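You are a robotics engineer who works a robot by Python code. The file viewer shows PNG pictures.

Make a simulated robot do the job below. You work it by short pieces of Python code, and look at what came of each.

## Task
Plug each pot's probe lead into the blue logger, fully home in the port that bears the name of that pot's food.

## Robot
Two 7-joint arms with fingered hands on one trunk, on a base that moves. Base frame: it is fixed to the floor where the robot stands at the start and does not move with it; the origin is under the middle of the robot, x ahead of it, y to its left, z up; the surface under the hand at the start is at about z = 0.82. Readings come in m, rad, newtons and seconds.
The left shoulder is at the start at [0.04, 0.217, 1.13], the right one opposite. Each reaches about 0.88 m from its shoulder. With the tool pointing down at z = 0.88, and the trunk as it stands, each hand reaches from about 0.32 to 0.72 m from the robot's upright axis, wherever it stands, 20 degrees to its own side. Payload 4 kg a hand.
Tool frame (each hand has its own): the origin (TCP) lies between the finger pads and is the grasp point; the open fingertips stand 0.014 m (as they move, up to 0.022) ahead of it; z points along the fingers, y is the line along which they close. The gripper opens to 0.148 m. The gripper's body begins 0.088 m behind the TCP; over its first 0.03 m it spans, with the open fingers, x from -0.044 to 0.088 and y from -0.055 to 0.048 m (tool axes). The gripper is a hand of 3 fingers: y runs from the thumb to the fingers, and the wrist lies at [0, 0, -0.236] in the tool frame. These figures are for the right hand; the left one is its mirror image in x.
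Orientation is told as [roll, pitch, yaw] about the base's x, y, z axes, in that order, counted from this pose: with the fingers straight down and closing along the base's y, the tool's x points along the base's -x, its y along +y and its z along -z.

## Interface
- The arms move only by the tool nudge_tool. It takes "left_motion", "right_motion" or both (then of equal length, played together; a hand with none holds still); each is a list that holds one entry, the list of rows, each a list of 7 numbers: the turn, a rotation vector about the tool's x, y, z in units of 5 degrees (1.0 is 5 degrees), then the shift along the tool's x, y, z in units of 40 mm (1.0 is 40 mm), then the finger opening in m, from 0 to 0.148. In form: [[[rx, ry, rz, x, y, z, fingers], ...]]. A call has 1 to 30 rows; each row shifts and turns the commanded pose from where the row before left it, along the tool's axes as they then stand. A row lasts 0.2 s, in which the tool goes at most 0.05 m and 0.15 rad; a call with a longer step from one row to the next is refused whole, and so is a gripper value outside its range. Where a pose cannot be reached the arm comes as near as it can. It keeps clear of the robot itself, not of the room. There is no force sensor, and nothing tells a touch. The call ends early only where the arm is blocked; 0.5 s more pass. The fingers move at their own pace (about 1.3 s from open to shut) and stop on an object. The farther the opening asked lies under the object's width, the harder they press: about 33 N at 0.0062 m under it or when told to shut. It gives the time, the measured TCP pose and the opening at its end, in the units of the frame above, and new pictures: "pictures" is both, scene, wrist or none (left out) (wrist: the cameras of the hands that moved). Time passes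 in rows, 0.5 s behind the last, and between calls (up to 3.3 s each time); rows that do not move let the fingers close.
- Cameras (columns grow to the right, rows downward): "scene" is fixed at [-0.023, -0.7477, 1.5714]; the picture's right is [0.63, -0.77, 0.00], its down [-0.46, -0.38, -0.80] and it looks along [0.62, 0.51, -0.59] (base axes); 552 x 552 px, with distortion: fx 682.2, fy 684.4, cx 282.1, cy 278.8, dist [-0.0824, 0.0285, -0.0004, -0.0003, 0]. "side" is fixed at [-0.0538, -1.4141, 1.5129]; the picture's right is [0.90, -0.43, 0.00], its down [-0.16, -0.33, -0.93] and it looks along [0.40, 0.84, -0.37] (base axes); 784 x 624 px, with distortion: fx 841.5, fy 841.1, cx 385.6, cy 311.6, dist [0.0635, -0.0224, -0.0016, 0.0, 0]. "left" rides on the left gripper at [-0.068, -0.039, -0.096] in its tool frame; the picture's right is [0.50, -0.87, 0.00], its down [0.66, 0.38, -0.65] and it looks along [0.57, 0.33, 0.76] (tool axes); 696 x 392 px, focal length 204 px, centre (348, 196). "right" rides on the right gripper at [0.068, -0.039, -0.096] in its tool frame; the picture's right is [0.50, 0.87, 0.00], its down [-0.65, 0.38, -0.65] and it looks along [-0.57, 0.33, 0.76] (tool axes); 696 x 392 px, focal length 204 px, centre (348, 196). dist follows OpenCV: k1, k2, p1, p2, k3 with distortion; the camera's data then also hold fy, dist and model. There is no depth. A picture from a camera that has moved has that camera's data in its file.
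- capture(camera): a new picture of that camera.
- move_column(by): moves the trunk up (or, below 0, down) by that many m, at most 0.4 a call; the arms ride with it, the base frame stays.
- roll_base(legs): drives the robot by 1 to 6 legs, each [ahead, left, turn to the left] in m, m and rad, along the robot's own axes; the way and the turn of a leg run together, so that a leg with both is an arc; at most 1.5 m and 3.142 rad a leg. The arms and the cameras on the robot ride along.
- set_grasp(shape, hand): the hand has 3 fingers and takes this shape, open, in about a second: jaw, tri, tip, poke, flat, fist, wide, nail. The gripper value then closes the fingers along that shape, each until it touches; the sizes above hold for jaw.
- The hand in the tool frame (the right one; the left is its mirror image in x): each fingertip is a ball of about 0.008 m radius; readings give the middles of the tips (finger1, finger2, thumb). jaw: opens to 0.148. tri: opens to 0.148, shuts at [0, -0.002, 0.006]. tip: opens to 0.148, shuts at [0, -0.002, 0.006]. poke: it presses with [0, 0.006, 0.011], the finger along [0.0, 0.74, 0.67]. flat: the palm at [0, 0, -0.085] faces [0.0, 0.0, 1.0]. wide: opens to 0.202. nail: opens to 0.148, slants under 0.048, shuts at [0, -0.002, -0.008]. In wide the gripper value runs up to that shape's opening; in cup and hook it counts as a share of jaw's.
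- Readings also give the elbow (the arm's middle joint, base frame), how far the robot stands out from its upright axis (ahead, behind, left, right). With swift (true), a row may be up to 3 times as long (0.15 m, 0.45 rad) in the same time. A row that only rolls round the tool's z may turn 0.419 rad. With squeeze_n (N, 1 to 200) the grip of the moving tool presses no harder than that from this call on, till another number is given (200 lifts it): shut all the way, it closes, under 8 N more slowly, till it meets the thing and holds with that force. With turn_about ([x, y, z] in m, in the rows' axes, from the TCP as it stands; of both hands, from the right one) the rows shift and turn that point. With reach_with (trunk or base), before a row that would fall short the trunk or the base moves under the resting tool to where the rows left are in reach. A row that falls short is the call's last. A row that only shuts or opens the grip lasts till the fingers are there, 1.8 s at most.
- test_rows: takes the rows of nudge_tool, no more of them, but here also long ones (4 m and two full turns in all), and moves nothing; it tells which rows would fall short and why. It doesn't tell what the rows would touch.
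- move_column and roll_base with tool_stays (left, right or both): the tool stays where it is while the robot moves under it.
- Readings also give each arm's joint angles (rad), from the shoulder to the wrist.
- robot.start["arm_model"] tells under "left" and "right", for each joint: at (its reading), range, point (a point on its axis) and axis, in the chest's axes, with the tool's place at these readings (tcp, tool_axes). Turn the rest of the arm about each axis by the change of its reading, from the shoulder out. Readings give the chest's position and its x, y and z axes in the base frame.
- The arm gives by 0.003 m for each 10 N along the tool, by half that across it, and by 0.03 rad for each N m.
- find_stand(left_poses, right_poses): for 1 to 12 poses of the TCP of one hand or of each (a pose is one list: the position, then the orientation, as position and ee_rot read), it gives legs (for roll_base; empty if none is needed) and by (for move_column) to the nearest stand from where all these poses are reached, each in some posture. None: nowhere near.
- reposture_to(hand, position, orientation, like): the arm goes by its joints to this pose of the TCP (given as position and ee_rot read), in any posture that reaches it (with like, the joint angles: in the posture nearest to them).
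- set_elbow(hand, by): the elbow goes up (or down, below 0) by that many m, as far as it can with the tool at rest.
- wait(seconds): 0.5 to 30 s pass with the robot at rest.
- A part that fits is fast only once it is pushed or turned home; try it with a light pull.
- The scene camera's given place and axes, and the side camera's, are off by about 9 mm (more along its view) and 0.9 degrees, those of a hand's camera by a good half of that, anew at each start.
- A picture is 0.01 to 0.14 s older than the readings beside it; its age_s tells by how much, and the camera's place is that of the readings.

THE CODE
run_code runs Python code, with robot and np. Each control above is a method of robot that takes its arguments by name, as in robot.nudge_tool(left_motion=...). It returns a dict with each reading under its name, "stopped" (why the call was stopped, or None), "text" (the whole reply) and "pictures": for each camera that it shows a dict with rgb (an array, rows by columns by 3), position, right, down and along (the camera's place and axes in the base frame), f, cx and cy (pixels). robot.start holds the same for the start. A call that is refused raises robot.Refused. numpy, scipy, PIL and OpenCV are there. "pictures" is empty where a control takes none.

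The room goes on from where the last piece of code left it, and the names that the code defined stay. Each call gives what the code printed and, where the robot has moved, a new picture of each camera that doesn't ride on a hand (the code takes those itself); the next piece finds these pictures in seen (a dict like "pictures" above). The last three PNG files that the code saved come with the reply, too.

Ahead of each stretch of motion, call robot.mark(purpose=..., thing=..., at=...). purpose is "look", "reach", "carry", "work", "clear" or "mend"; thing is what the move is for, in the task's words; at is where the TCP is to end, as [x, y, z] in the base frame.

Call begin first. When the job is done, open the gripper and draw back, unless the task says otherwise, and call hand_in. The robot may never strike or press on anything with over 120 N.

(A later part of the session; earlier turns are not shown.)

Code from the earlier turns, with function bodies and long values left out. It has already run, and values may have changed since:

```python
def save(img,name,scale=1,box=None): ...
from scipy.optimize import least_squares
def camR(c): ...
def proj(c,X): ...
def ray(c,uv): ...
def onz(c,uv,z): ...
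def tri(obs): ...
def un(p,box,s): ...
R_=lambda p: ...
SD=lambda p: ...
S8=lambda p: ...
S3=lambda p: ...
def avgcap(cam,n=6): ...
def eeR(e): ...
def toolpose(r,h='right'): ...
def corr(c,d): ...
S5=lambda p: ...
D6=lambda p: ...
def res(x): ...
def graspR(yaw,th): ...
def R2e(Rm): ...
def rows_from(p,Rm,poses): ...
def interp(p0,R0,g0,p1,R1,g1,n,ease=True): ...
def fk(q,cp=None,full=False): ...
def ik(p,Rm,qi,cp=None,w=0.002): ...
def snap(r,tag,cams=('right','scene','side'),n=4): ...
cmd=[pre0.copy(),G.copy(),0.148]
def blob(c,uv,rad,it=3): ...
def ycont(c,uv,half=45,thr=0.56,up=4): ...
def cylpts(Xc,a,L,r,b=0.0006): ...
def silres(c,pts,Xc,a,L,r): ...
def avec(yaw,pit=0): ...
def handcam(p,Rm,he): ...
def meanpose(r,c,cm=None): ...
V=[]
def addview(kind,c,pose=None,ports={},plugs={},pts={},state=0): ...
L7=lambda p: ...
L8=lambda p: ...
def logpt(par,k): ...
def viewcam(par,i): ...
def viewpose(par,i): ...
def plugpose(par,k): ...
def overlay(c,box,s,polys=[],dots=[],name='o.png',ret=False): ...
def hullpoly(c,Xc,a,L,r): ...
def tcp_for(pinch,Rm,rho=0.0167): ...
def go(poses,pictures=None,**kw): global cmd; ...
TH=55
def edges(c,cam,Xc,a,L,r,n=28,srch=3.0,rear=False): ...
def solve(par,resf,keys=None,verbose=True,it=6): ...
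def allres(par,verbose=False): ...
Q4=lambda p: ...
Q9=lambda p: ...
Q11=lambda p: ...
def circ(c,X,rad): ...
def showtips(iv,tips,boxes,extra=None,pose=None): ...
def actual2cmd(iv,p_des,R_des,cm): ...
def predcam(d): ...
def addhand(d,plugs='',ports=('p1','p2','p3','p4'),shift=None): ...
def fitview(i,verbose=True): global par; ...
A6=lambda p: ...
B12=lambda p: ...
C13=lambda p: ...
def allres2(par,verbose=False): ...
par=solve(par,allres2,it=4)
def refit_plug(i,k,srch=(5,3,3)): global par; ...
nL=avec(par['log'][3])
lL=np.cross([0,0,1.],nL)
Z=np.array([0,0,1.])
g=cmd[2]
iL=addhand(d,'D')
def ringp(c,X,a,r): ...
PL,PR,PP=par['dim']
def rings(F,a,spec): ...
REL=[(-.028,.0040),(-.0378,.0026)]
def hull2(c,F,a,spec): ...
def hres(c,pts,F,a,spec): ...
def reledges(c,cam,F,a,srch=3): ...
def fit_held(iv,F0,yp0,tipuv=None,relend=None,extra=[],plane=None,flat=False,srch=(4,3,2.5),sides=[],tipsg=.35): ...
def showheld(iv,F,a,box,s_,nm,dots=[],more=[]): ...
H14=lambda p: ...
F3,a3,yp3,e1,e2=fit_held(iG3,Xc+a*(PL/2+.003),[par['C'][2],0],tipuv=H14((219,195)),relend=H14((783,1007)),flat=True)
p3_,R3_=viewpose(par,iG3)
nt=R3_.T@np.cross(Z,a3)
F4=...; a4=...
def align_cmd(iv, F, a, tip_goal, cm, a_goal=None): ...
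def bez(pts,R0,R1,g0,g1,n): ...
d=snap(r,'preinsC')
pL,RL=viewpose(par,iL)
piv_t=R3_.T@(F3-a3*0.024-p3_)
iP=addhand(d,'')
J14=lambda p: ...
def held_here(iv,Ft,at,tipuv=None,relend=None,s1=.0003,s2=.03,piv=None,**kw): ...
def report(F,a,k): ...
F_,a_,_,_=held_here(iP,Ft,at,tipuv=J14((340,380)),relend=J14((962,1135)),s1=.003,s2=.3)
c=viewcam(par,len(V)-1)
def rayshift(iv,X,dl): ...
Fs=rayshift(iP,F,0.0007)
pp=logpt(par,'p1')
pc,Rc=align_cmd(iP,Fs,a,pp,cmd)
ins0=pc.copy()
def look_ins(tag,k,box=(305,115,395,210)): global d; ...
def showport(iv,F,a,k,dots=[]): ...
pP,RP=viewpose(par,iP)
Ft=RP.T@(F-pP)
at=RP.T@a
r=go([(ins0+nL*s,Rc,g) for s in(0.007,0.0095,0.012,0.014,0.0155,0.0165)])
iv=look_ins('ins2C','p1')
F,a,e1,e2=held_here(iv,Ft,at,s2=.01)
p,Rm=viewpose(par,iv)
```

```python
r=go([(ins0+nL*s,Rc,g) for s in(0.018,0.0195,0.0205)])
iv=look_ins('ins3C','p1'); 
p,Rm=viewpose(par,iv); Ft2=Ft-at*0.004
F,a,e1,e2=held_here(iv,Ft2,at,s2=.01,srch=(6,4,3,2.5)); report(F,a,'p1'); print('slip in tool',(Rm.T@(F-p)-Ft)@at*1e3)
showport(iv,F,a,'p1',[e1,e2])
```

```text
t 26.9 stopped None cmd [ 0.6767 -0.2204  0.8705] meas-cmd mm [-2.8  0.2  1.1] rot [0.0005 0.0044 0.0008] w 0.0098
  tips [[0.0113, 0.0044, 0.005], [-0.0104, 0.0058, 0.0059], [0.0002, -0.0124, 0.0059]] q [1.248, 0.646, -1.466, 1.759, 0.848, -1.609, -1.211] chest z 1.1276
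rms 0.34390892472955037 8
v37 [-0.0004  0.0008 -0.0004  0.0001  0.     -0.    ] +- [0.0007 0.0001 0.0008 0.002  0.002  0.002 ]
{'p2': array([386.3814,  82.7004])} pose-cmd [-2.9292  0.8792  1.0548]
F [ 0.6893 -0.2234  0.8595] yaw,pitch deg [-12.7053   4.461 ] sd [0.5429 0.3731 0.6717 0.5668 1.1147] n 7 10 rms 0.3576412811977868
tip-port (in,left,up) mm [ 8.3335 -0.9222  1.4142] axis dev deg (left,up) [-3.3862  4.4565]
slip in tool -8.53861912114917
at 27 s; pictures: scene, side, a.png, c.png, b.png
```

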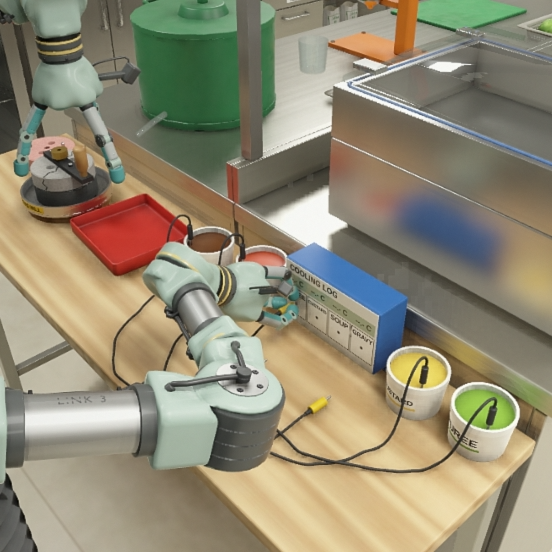

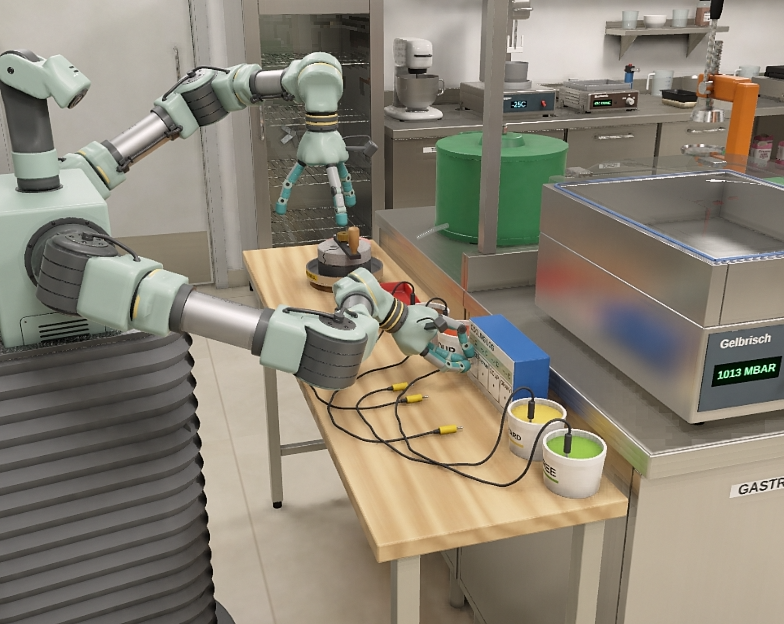

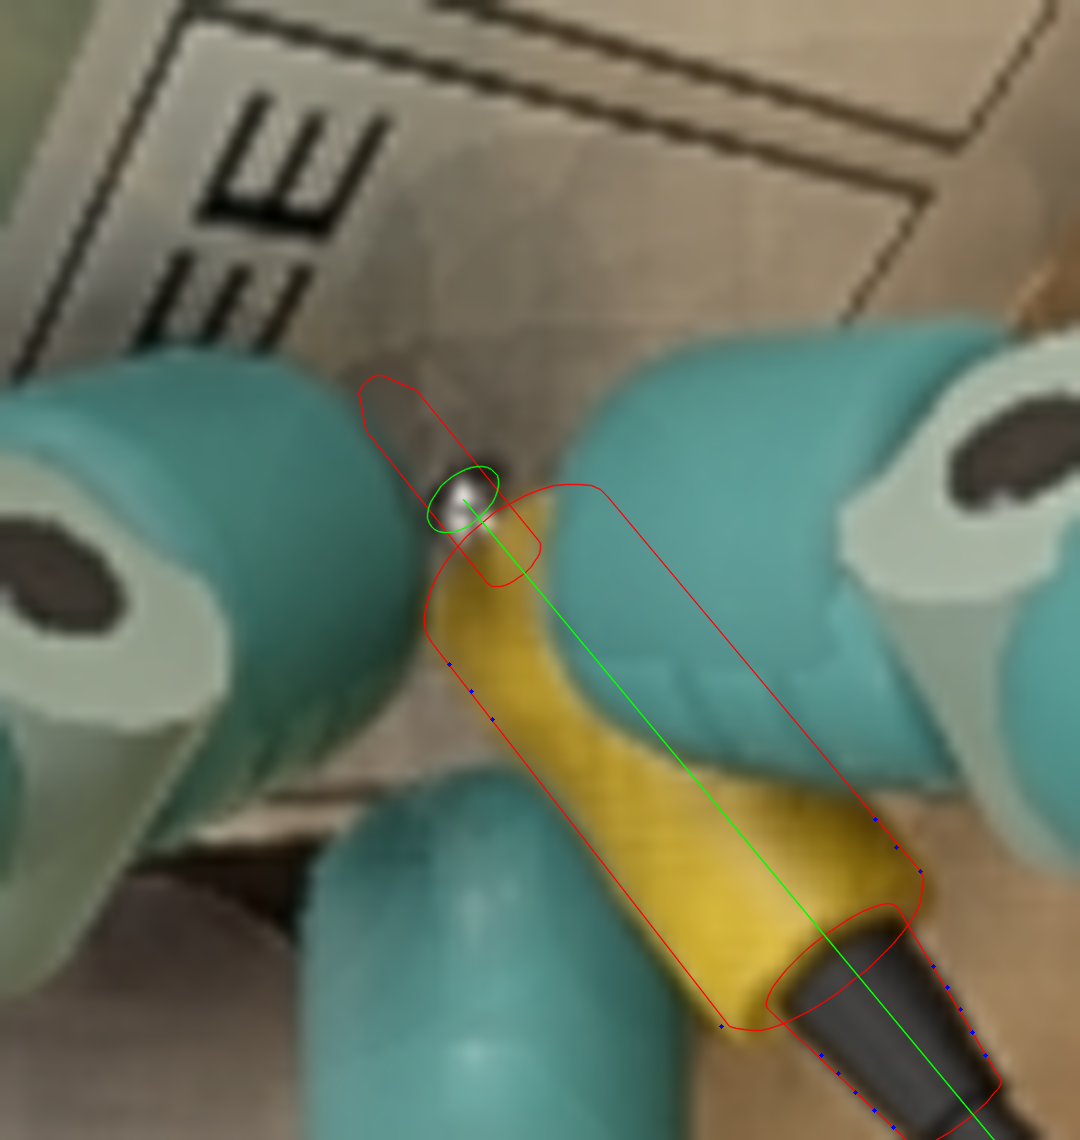

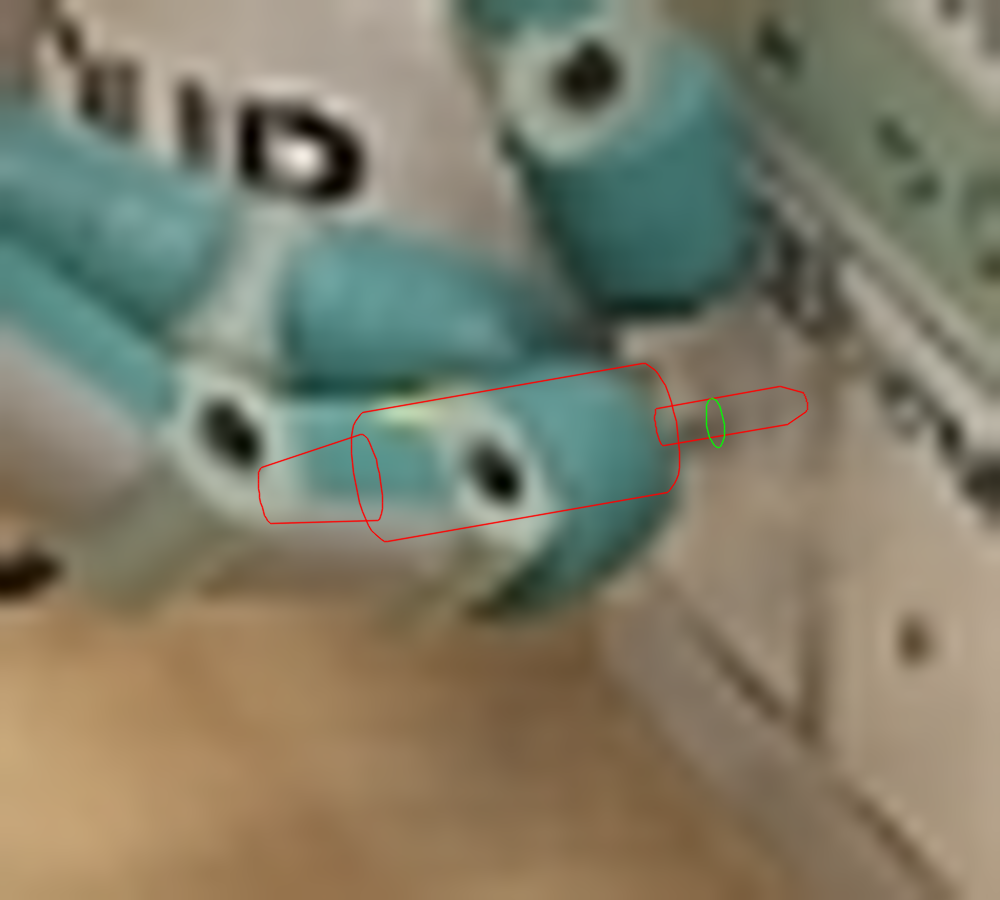

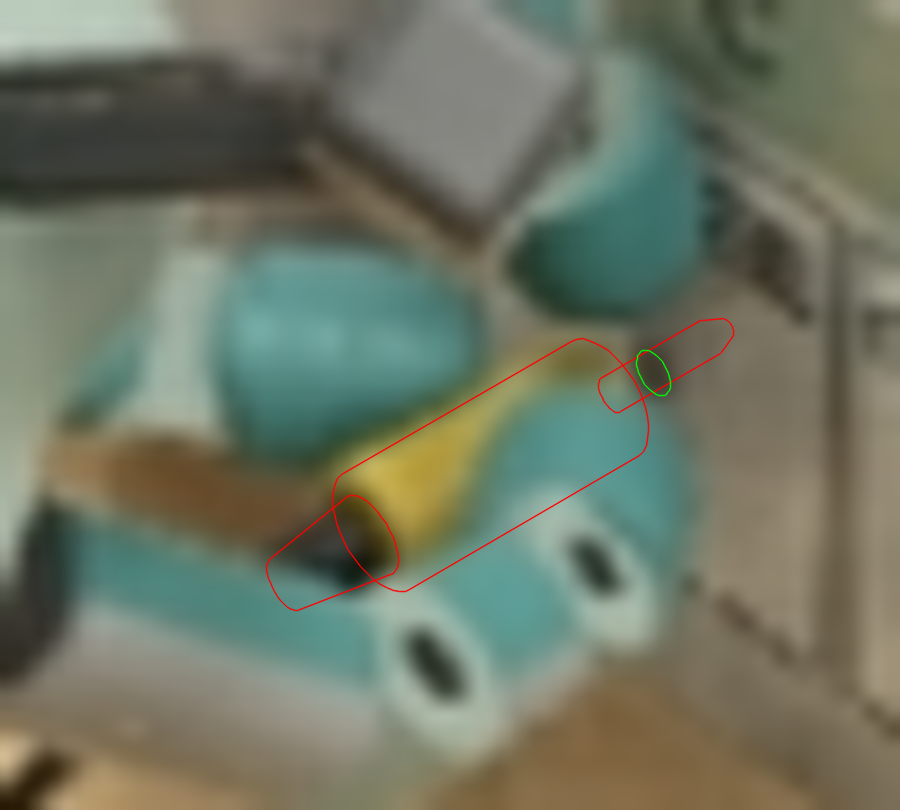

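```python
back=ins0-nL*0.003-Z*0.0023
robot.mark(purpose='work',thing='puree probe lead plug into PUREE port',at=back.tolist())
r=go([(ins0+nL*0.0175,Rc,g),(ins0+nL*0.0145,Rc,0.021),(ins0+nL*0.011,Rc,0.021),(ins0+nL*0.006-Z*0.0005,Rc,0.021),(ins0+nL*0.001-Z*0.0015,Rc,0.021),(back,Rc,0.021)])
iv=look_ins('backC','p1'); 
F,a,yp,e1,e2=fit_held(iv,pp-nL*0.005,[par['log'][3],0],plane=(pp-nL*.029,lL,.001,.03),srch=(6,4,3,2.5)); report(F,a,'p1')
p,Rm=viewpose(par,iv); T=p+np.array(r['right_fingertips'])@Rm.T; print('tips rel port',(T-pp)@np.c_[nL,lL,Z]*1e3)
showport(iv,F,a,'p1',[e1,e2])
```

```text
t 28.6 stopped None cmd [ 0.6535 -0.2166  0.8682] meas-cmd mm [1.  0.1 0.4] rot [ 0.0016  0.0001 -0.0001] w 0.0223
  tips [[0.0159, 0.0102, 0.006], [-0.0159, 0.0094, 0.0061], [-0.0004, -0.0186, 0.0054]] q [1.225, 0.667, -1.464, 1.848, 0.853, -1.684, -1.145] chest z 1.1279
rms 0.21246373711620964 8
v40 [-0.0002  0.0005 -0.0003  0.0001  0.      0.    ] +- [0.0007 0.0001 0.0007 0.002  0.002  0.002 ]
{'p2': array([359.7077,  63.3354])} pose-cmd [-0.3409  0.6841  0.2463]
F [ 0.6878 -0.2237  0.86  ] yaw,pitch deg [-8.7015 -0.2202] sd [0.8124 0.3288 0.8149 1.1867 1.976 ] n 22 10 rms 0.3652100629713857
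tip-port (in,left,up) mm [ 7.0217 -0.4337  0.7761] axis dev deg (left,up) [ 0.6053 -0.2202]
tips rel port [[-44.199  -14.3273  -2.4241]
 [-41.9183  17.3976  -1.9511]
 [-26.828    1.1359  21.1265]]
at 29 s; pictures: scene, side, a.png, c.png, b.png
```

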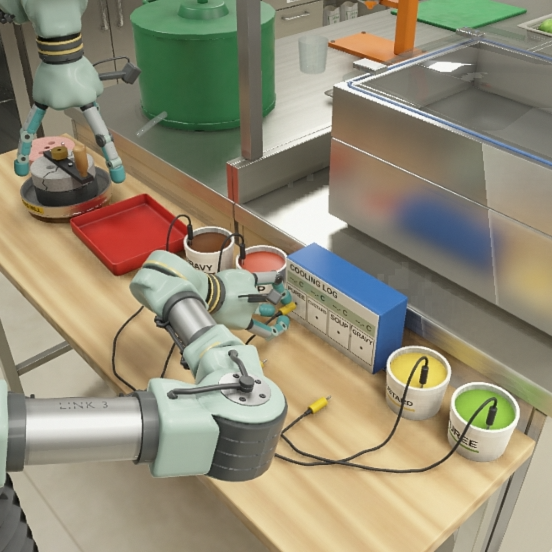

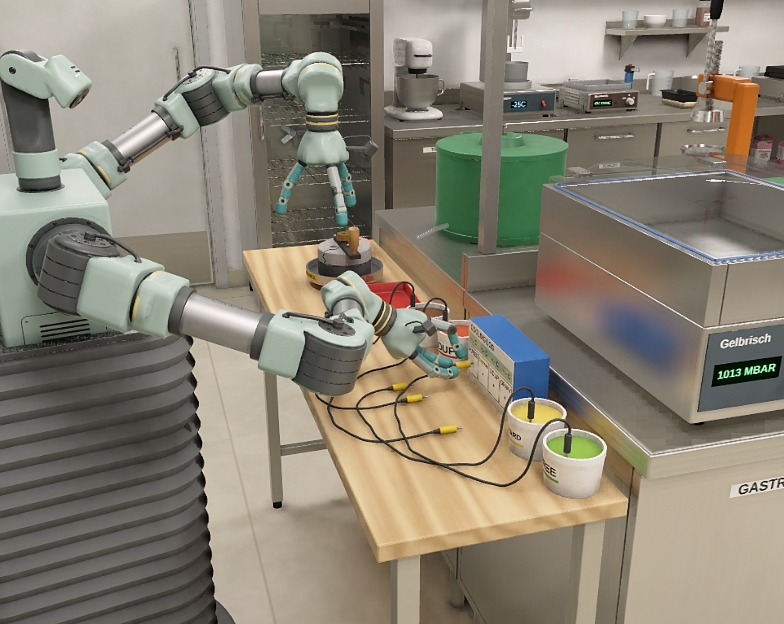

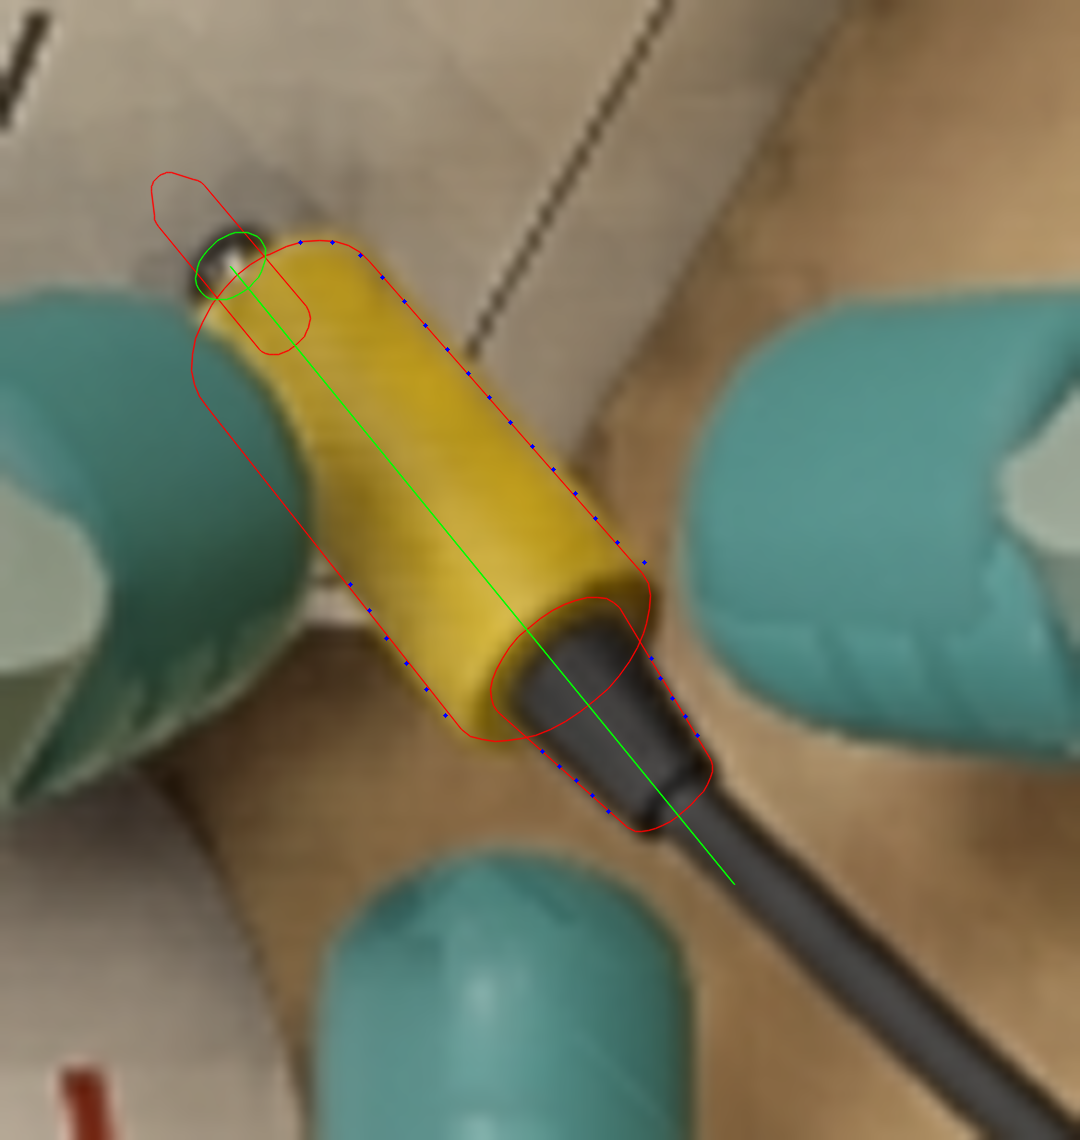

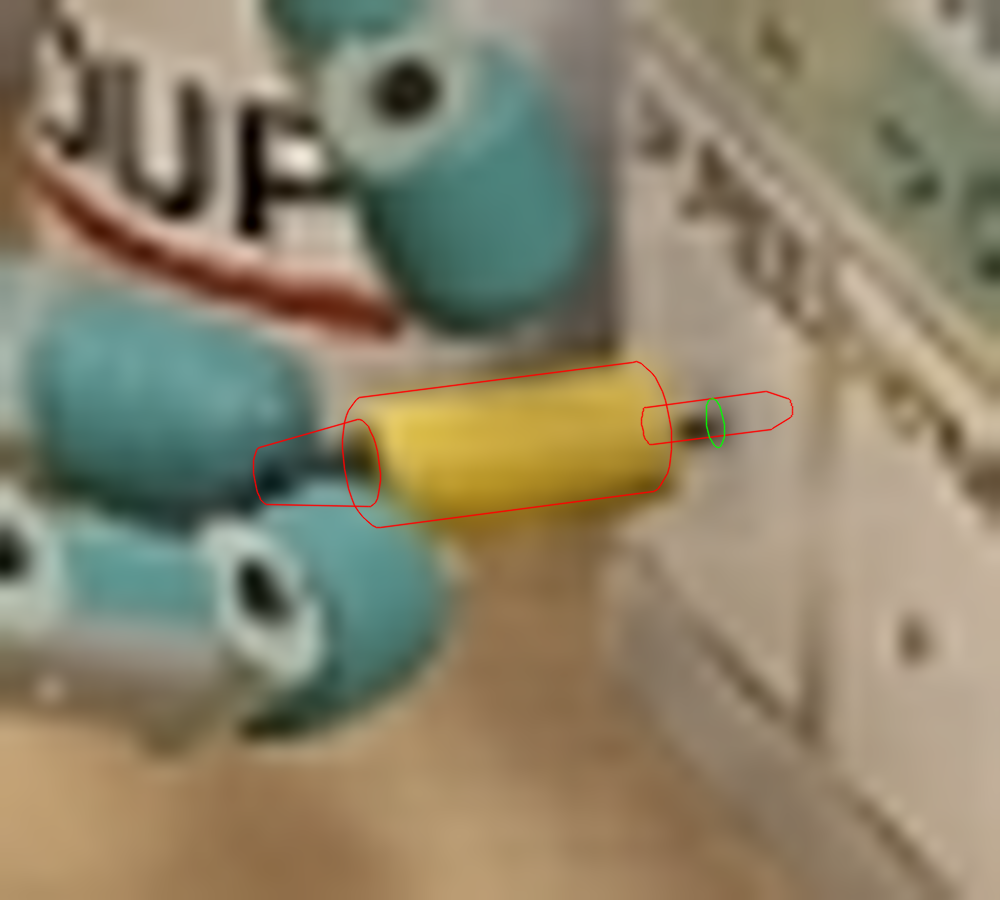

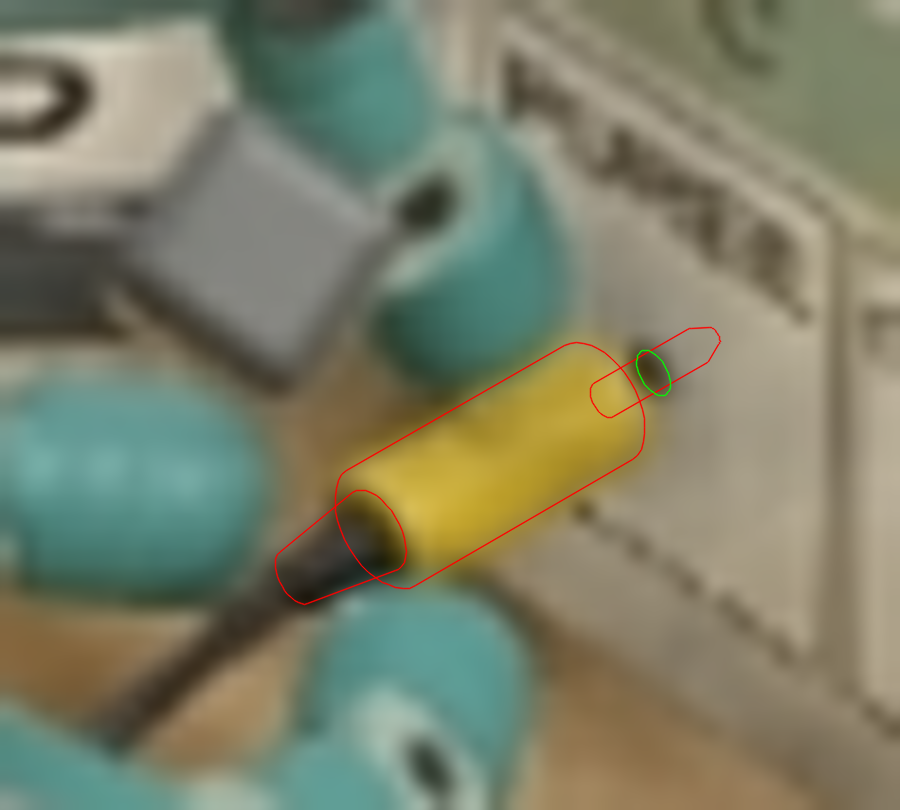

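```python
GL=graspR(np.degrees(par['log'][3]),TH)
PUSH_T=np.array([0.0008,0.0062,0.006])   # middle between the two tips when closed on the sleeve
pw=pp-nL*0.0415+Z*0.0004
push0,Rp=actual2cmd(iv,pw-GL@PUSH_T,GL,cmd); print((push0-cmd[0])@np.c_[nL,lL,Z]*1e3)
gp_=0.008
r=go([(push0,Rp,0.016),(push0,Rp,gp_),(push0,Rp,gp_)]+[(push0+nL*s,Rp,gp_) for s in(0.002,0.0045,0.007,0.0095,0.012)])
iv=look_ins('push1C','p1')
def depth_fit(iv,k,gap0):
    pp=logpt(par,k); c=viewcam(par,iv); gap=gap0
    for s_ in(6,4,3):
        F=pp-nL*gap; e1=edges(V[iv]['c'],c,F-nL*PL/2,nL,PL,PR,n=44,srch=s_); e2=reledges(V[iv]['c'],c,F,nL,s_)
        def f(x):
            F=pp-nL*x[0]+x[1]*(lL+0.65*Z); return np.r_[silres(c,e1,F-nL*PL/2,nL,PL,PR) if len(e1) else [],hres(c,e2,F,nL,REL) if len(e2) else [],x[1]/.001]
        s=least_squares(f,[gap,0],loss='soft_l1',f_scale=.4,x_scale=1e-3); gap=s.x[0]
    print('gap mm',s.x*1e3,len(e1),len(e2)); return pp-nL*gap,e1,e2
F,e1,e2=depth_fit(iv,'p1',0.003)
p,Rm=viewpose(par,iv); T=p+np.array(r['right_fingertips'])@Rm.T; print('tips rel port',(T-pp)@np.c_[nL,lL,Z]*1e3)
showport(iv,F,nL,'p1',[e1,e2])
```

```text
[-0.6968 -0.7276 -0.3743]
t 31.4 stopped None cmd [ 0.6645 -0.2192  0.8679] meas-cmd mm [-5.3  2.2  2. ] rot [ 0.0009  0.0054 -0.0025] w 0.009
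  tips [[0.0084, 0.009, 0.0044], [-0.0123, 0.0072, 0.0069], [-0.0002, -0.0121, 0.0062]] q [1.229, 0.688, -1.475, 1.833, 0.803, -1.578, -1.222] chest z 1.1278
rms 0.3377099850465169 8
v43 [-0.0007  0.0001 -0.0007  0.0001  0.0001 -0.0001] +- [0.0008 0.0001 0.0007 0.002  0.002  0.002 ]
{'p2': array([371.6996,  69.421 ])} pose-cmd [-4.7899  0.7574  0.8371]
gap mm [ 5.1087 -0.6982] 12 0
tips rel port [[-36.9301  -7.5406  -0.363 ]
 [-33.8045  13.1527  -0.3732]
 [-23.2588   1.0581  15.8101]]
at 32 s; pictures: scene, side, a.png, c.png, b.png
```

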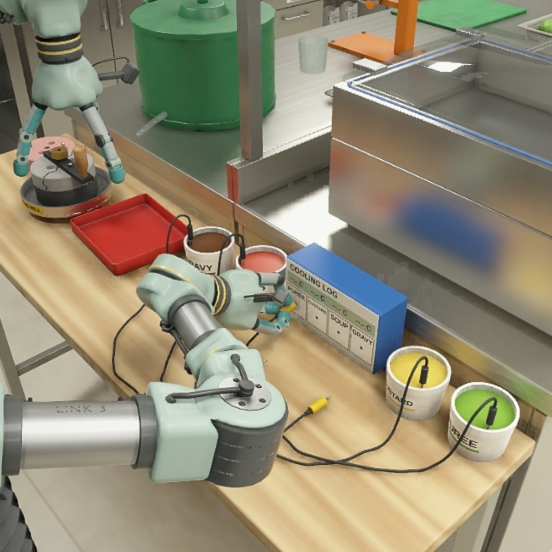

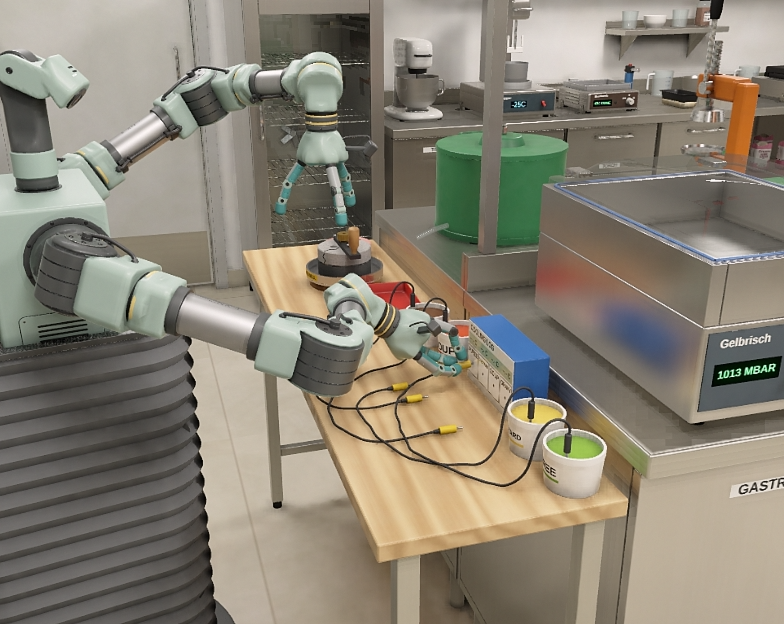

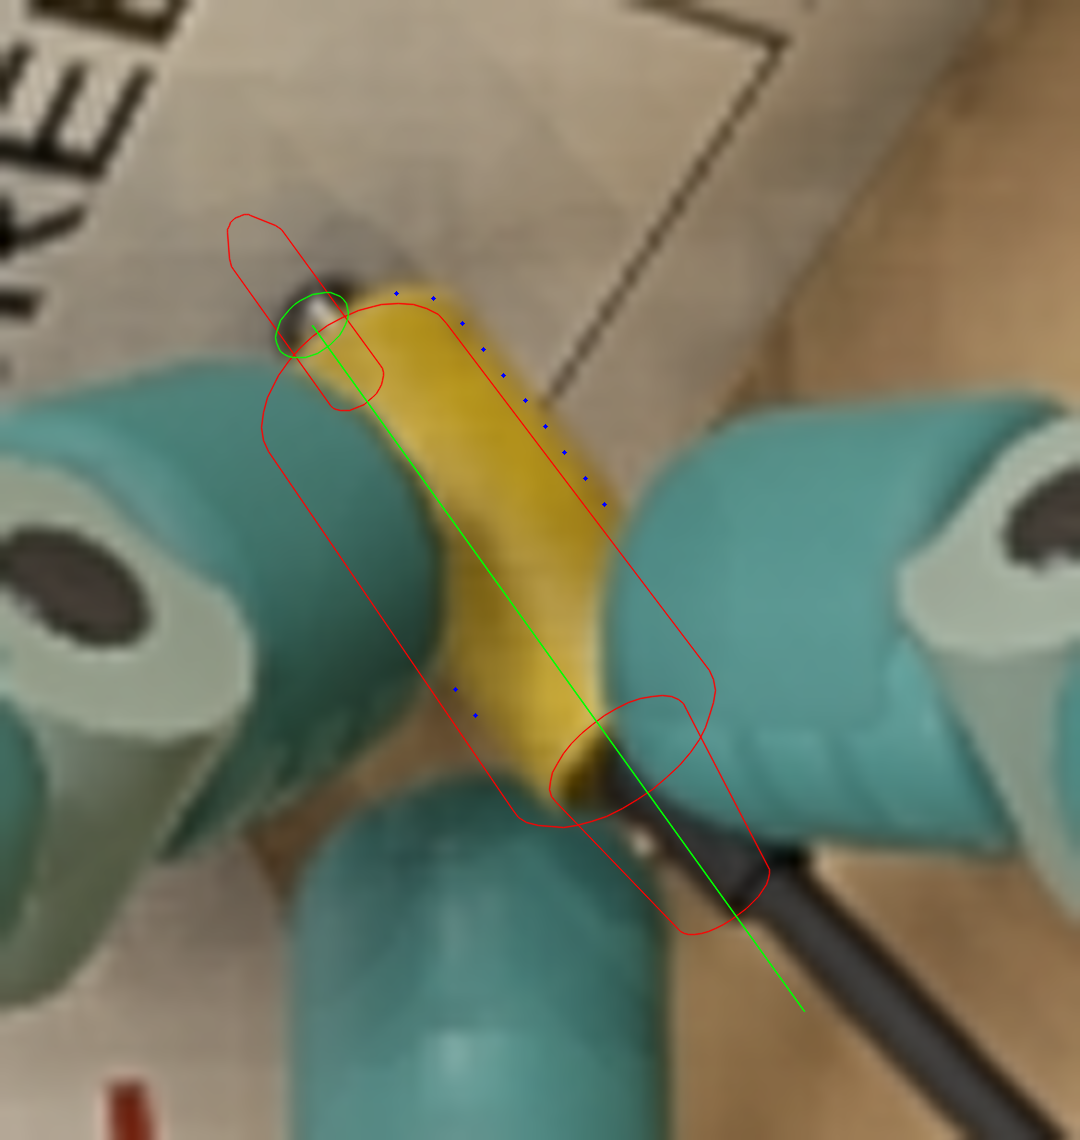

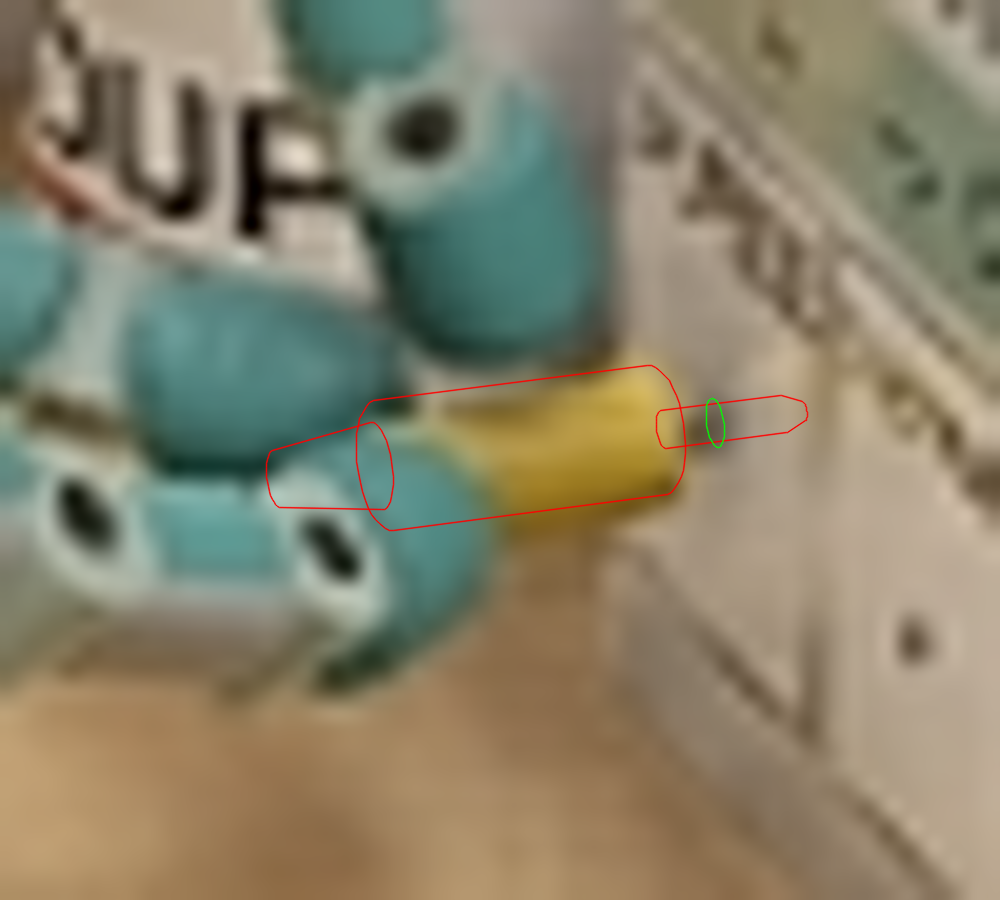

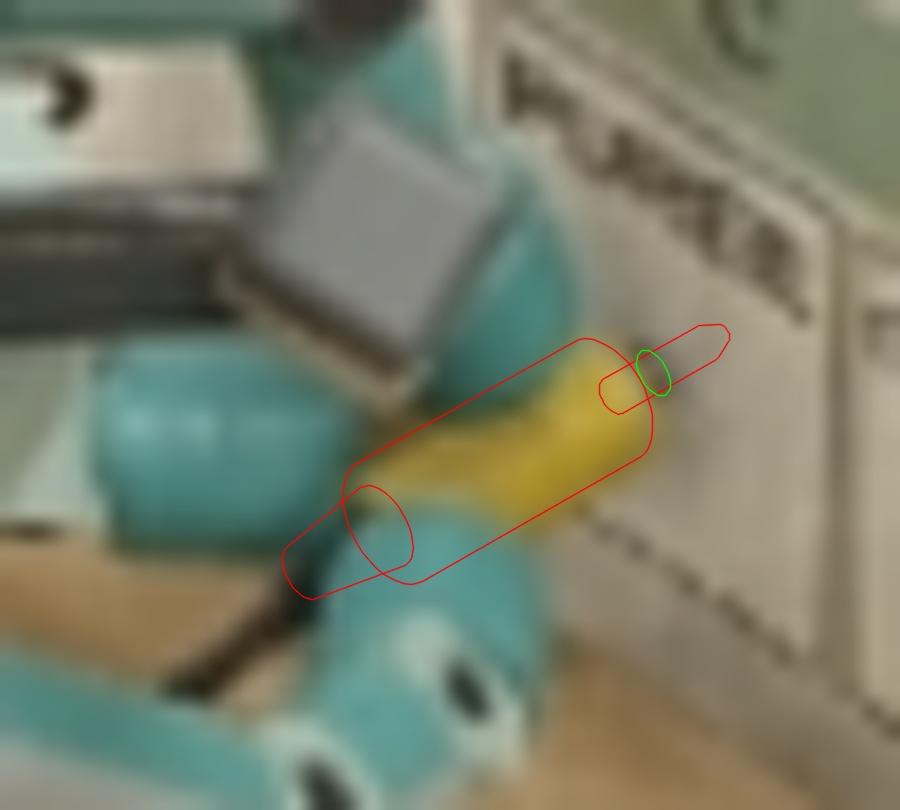

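```python
push0=push0-lL*0.001
gp_=0.0048
r=go([(push0+nL*0.007+lL*0.001,Rp,0.008),(push0+nL*0.003+lL*0.0005,Rp,0.008),(push0+nL*0.002,Rp,gp_),(push0+nL*0.002,Rp,gp_)])
iv=look_ins('reseatC','p1')
F,e1,e2=depth_fit(iv,'p1',0.005)
p,Rm=viewpose(par,iv); T=p+np.array(r['right_fingertips'])@Rm.T; print('tips rel port',(T-pp)@np.c_[nL,lL,Z]*1e3)
showport(iv,F,nL,'p1',[e1,e2])
```

```text
t 33.1 stopped None cmd [ 0.6545 -0.2185  0.8679] meas-cmd mm [-0.7  0.1  1.5] rot [ 0.0007 -0.0016 -0.0025] w 0.0042
  tips [[0.0093, 0.0044, 0.0057], [-0.0097, 0.0069, 0.007], [-0.0006, -0.0101, 0.0061]] q [1.218, 0.698, -1.473, 1.864, 0.791, -1.6, -1.199] chest z 1.1277
rms 0.15895975830192857 8
v46 [ 0.0001  0.0004  0.0001 -0.     -0.      0.0001] +- [0.0007 0.0001 0.0007 0.002  0.002  0.002 ]
{'p2': array([365.0185,  66.0242])} pose-cmd [-0.9792  0.7368  0.8975]
gap mm [ 4.9843 -0.3915] 13 0
tips rel port [[-39.3484  -9.4623   2.7191]
 [-39.6737   9.5338  -0.106 ]
 [-30.7203   0.4403  14.3773]]
at 33 s; pictures: scene, side, a.png, c.png, b.png
```

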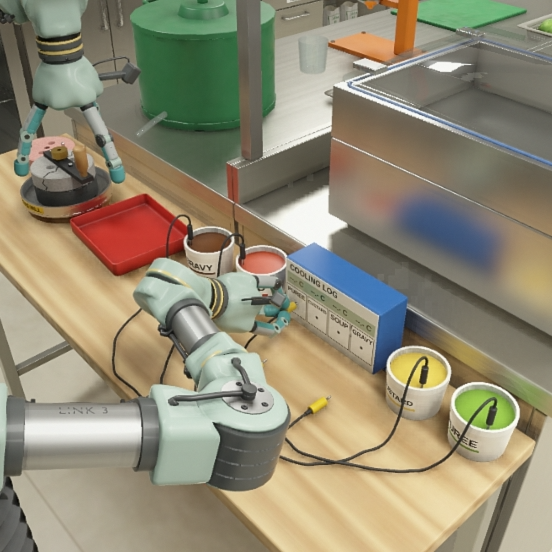

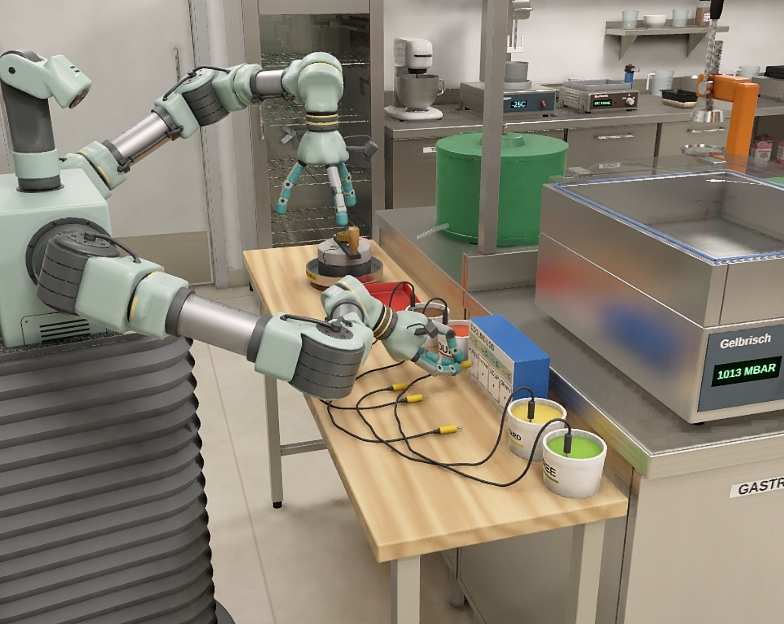

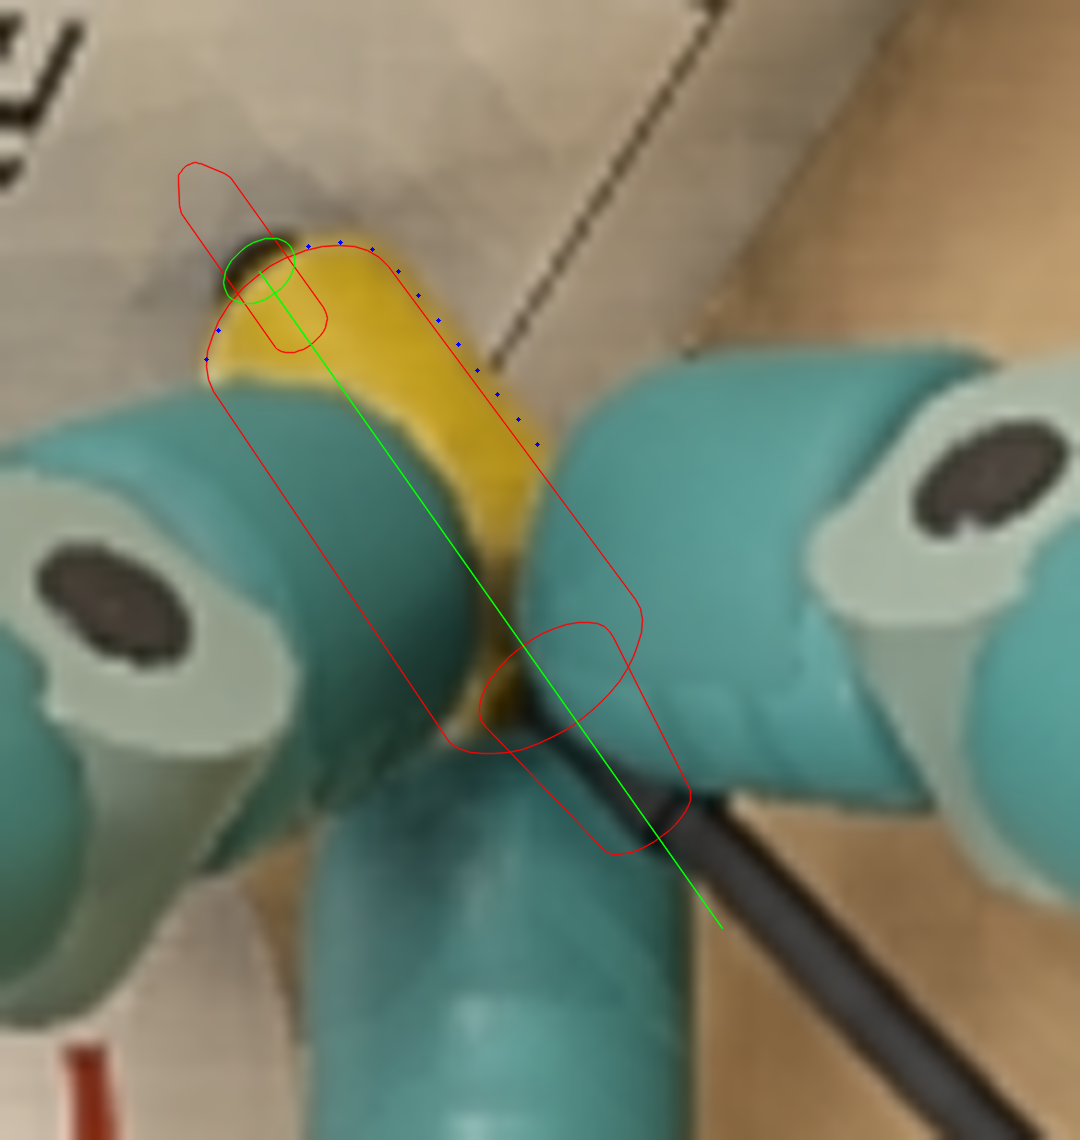

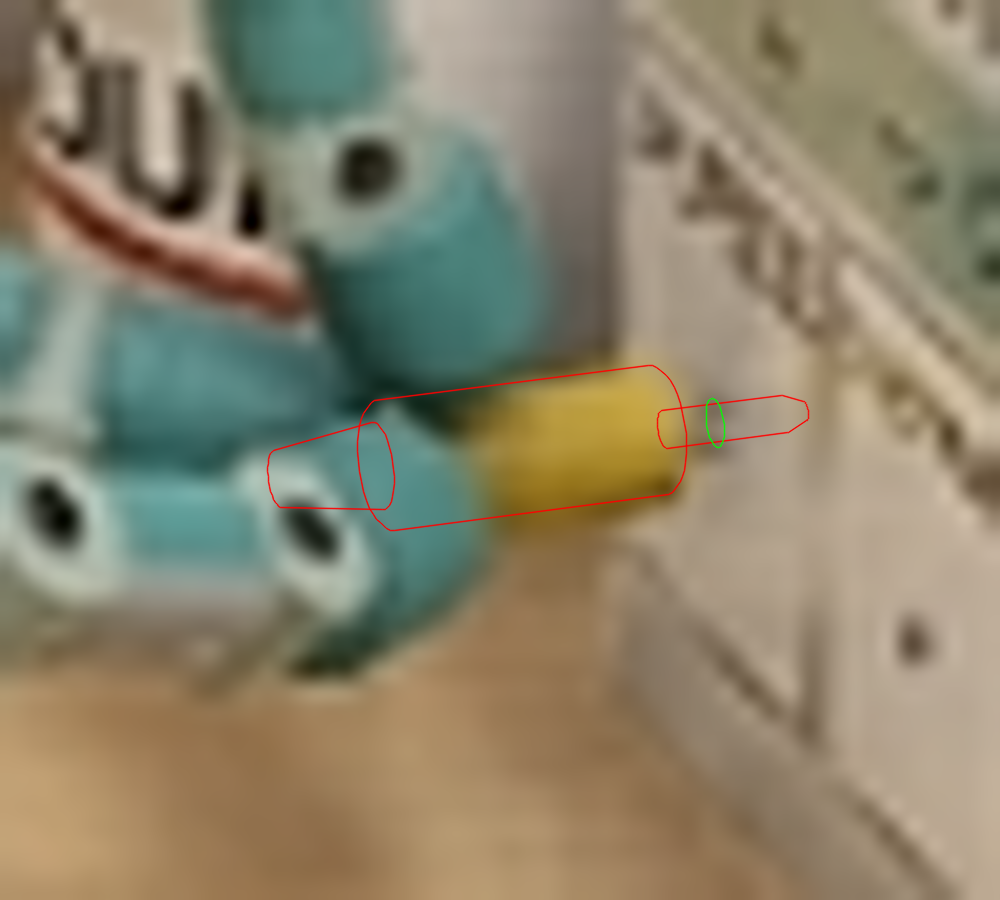

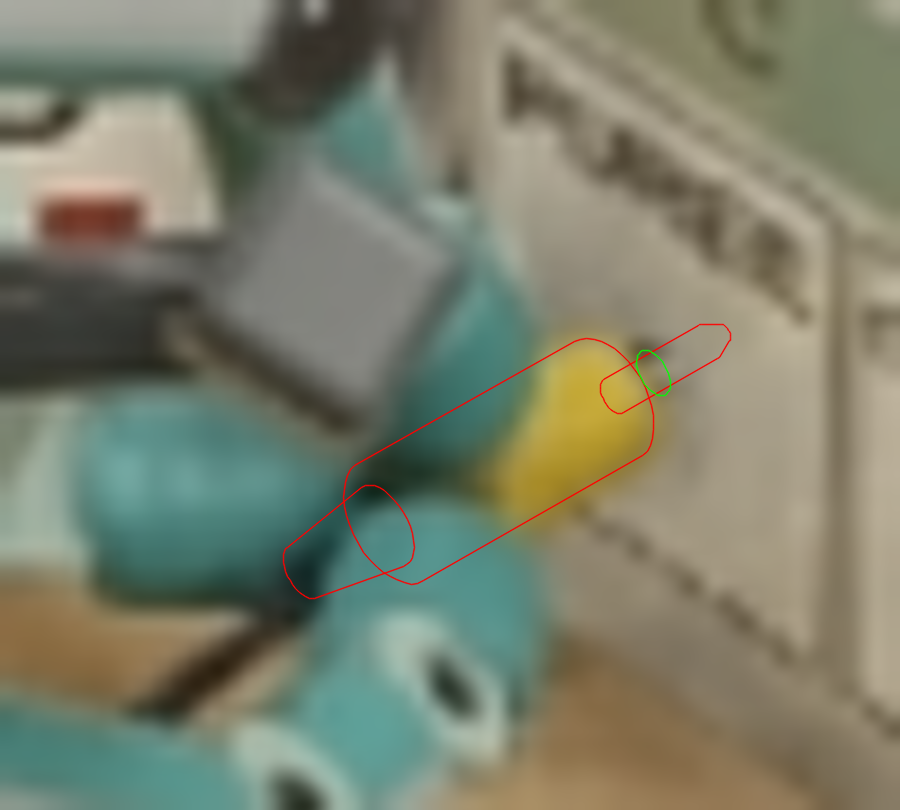

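```python
push0=push0+lL*0.0007-Z*0.0005
r=go([(push0+nL*s,Rp,gp_) for s in(0.004,0.007,0.010,0.013,0.0155,0.0175)])
iv=look_ins('push2C','p1')
F,e1,e2=depth_fit(iv,'p1',0.002)
p,Rm=viewpose(par,iv); T=p+np.array(r['right_fingertips'])@Rm.T; print('tips rel port',(T-pp)@np.c_[nL,lL,Z]*1e3)
showport(iv,F,nL,'p1',[e1,e2])
```

```text
t 35.0 stopped None cmd [ 0.6699 -0.2203  0.8674] meas-cmd mm [-11.    2.8   1.2] rot [0.0023 0.0143 0.0005] w 0.0061
  tips [[0.0103, 0.0085, 0.0063], [-0.0096, 0.0074, 0.0062], [-0.0006, -0.0101, 0.0061]] q [1.229, 0.684, -1.475, 1.817, 0.808, -1.562, -1.236] chest z 1.1275
rms 0.0 6
v49 [0. 0. 0. 0. 0. 0.] +- [0.001 0.001 0.001 0.002 0.002 0.002]
{} pose-cmd [-7.9225  0.9678  1.3917]
gap mm [ 1.2594 -0.67  ] 11 0
tips rel port [[-32.7739  -9.5308  -0.9991]
 [-32.2451  10.3714  -0.0756]
 [-22.0911   1.4079  14.2007]]
at 35 s; pictures: scene, side, a.png, c.png, b.png
```

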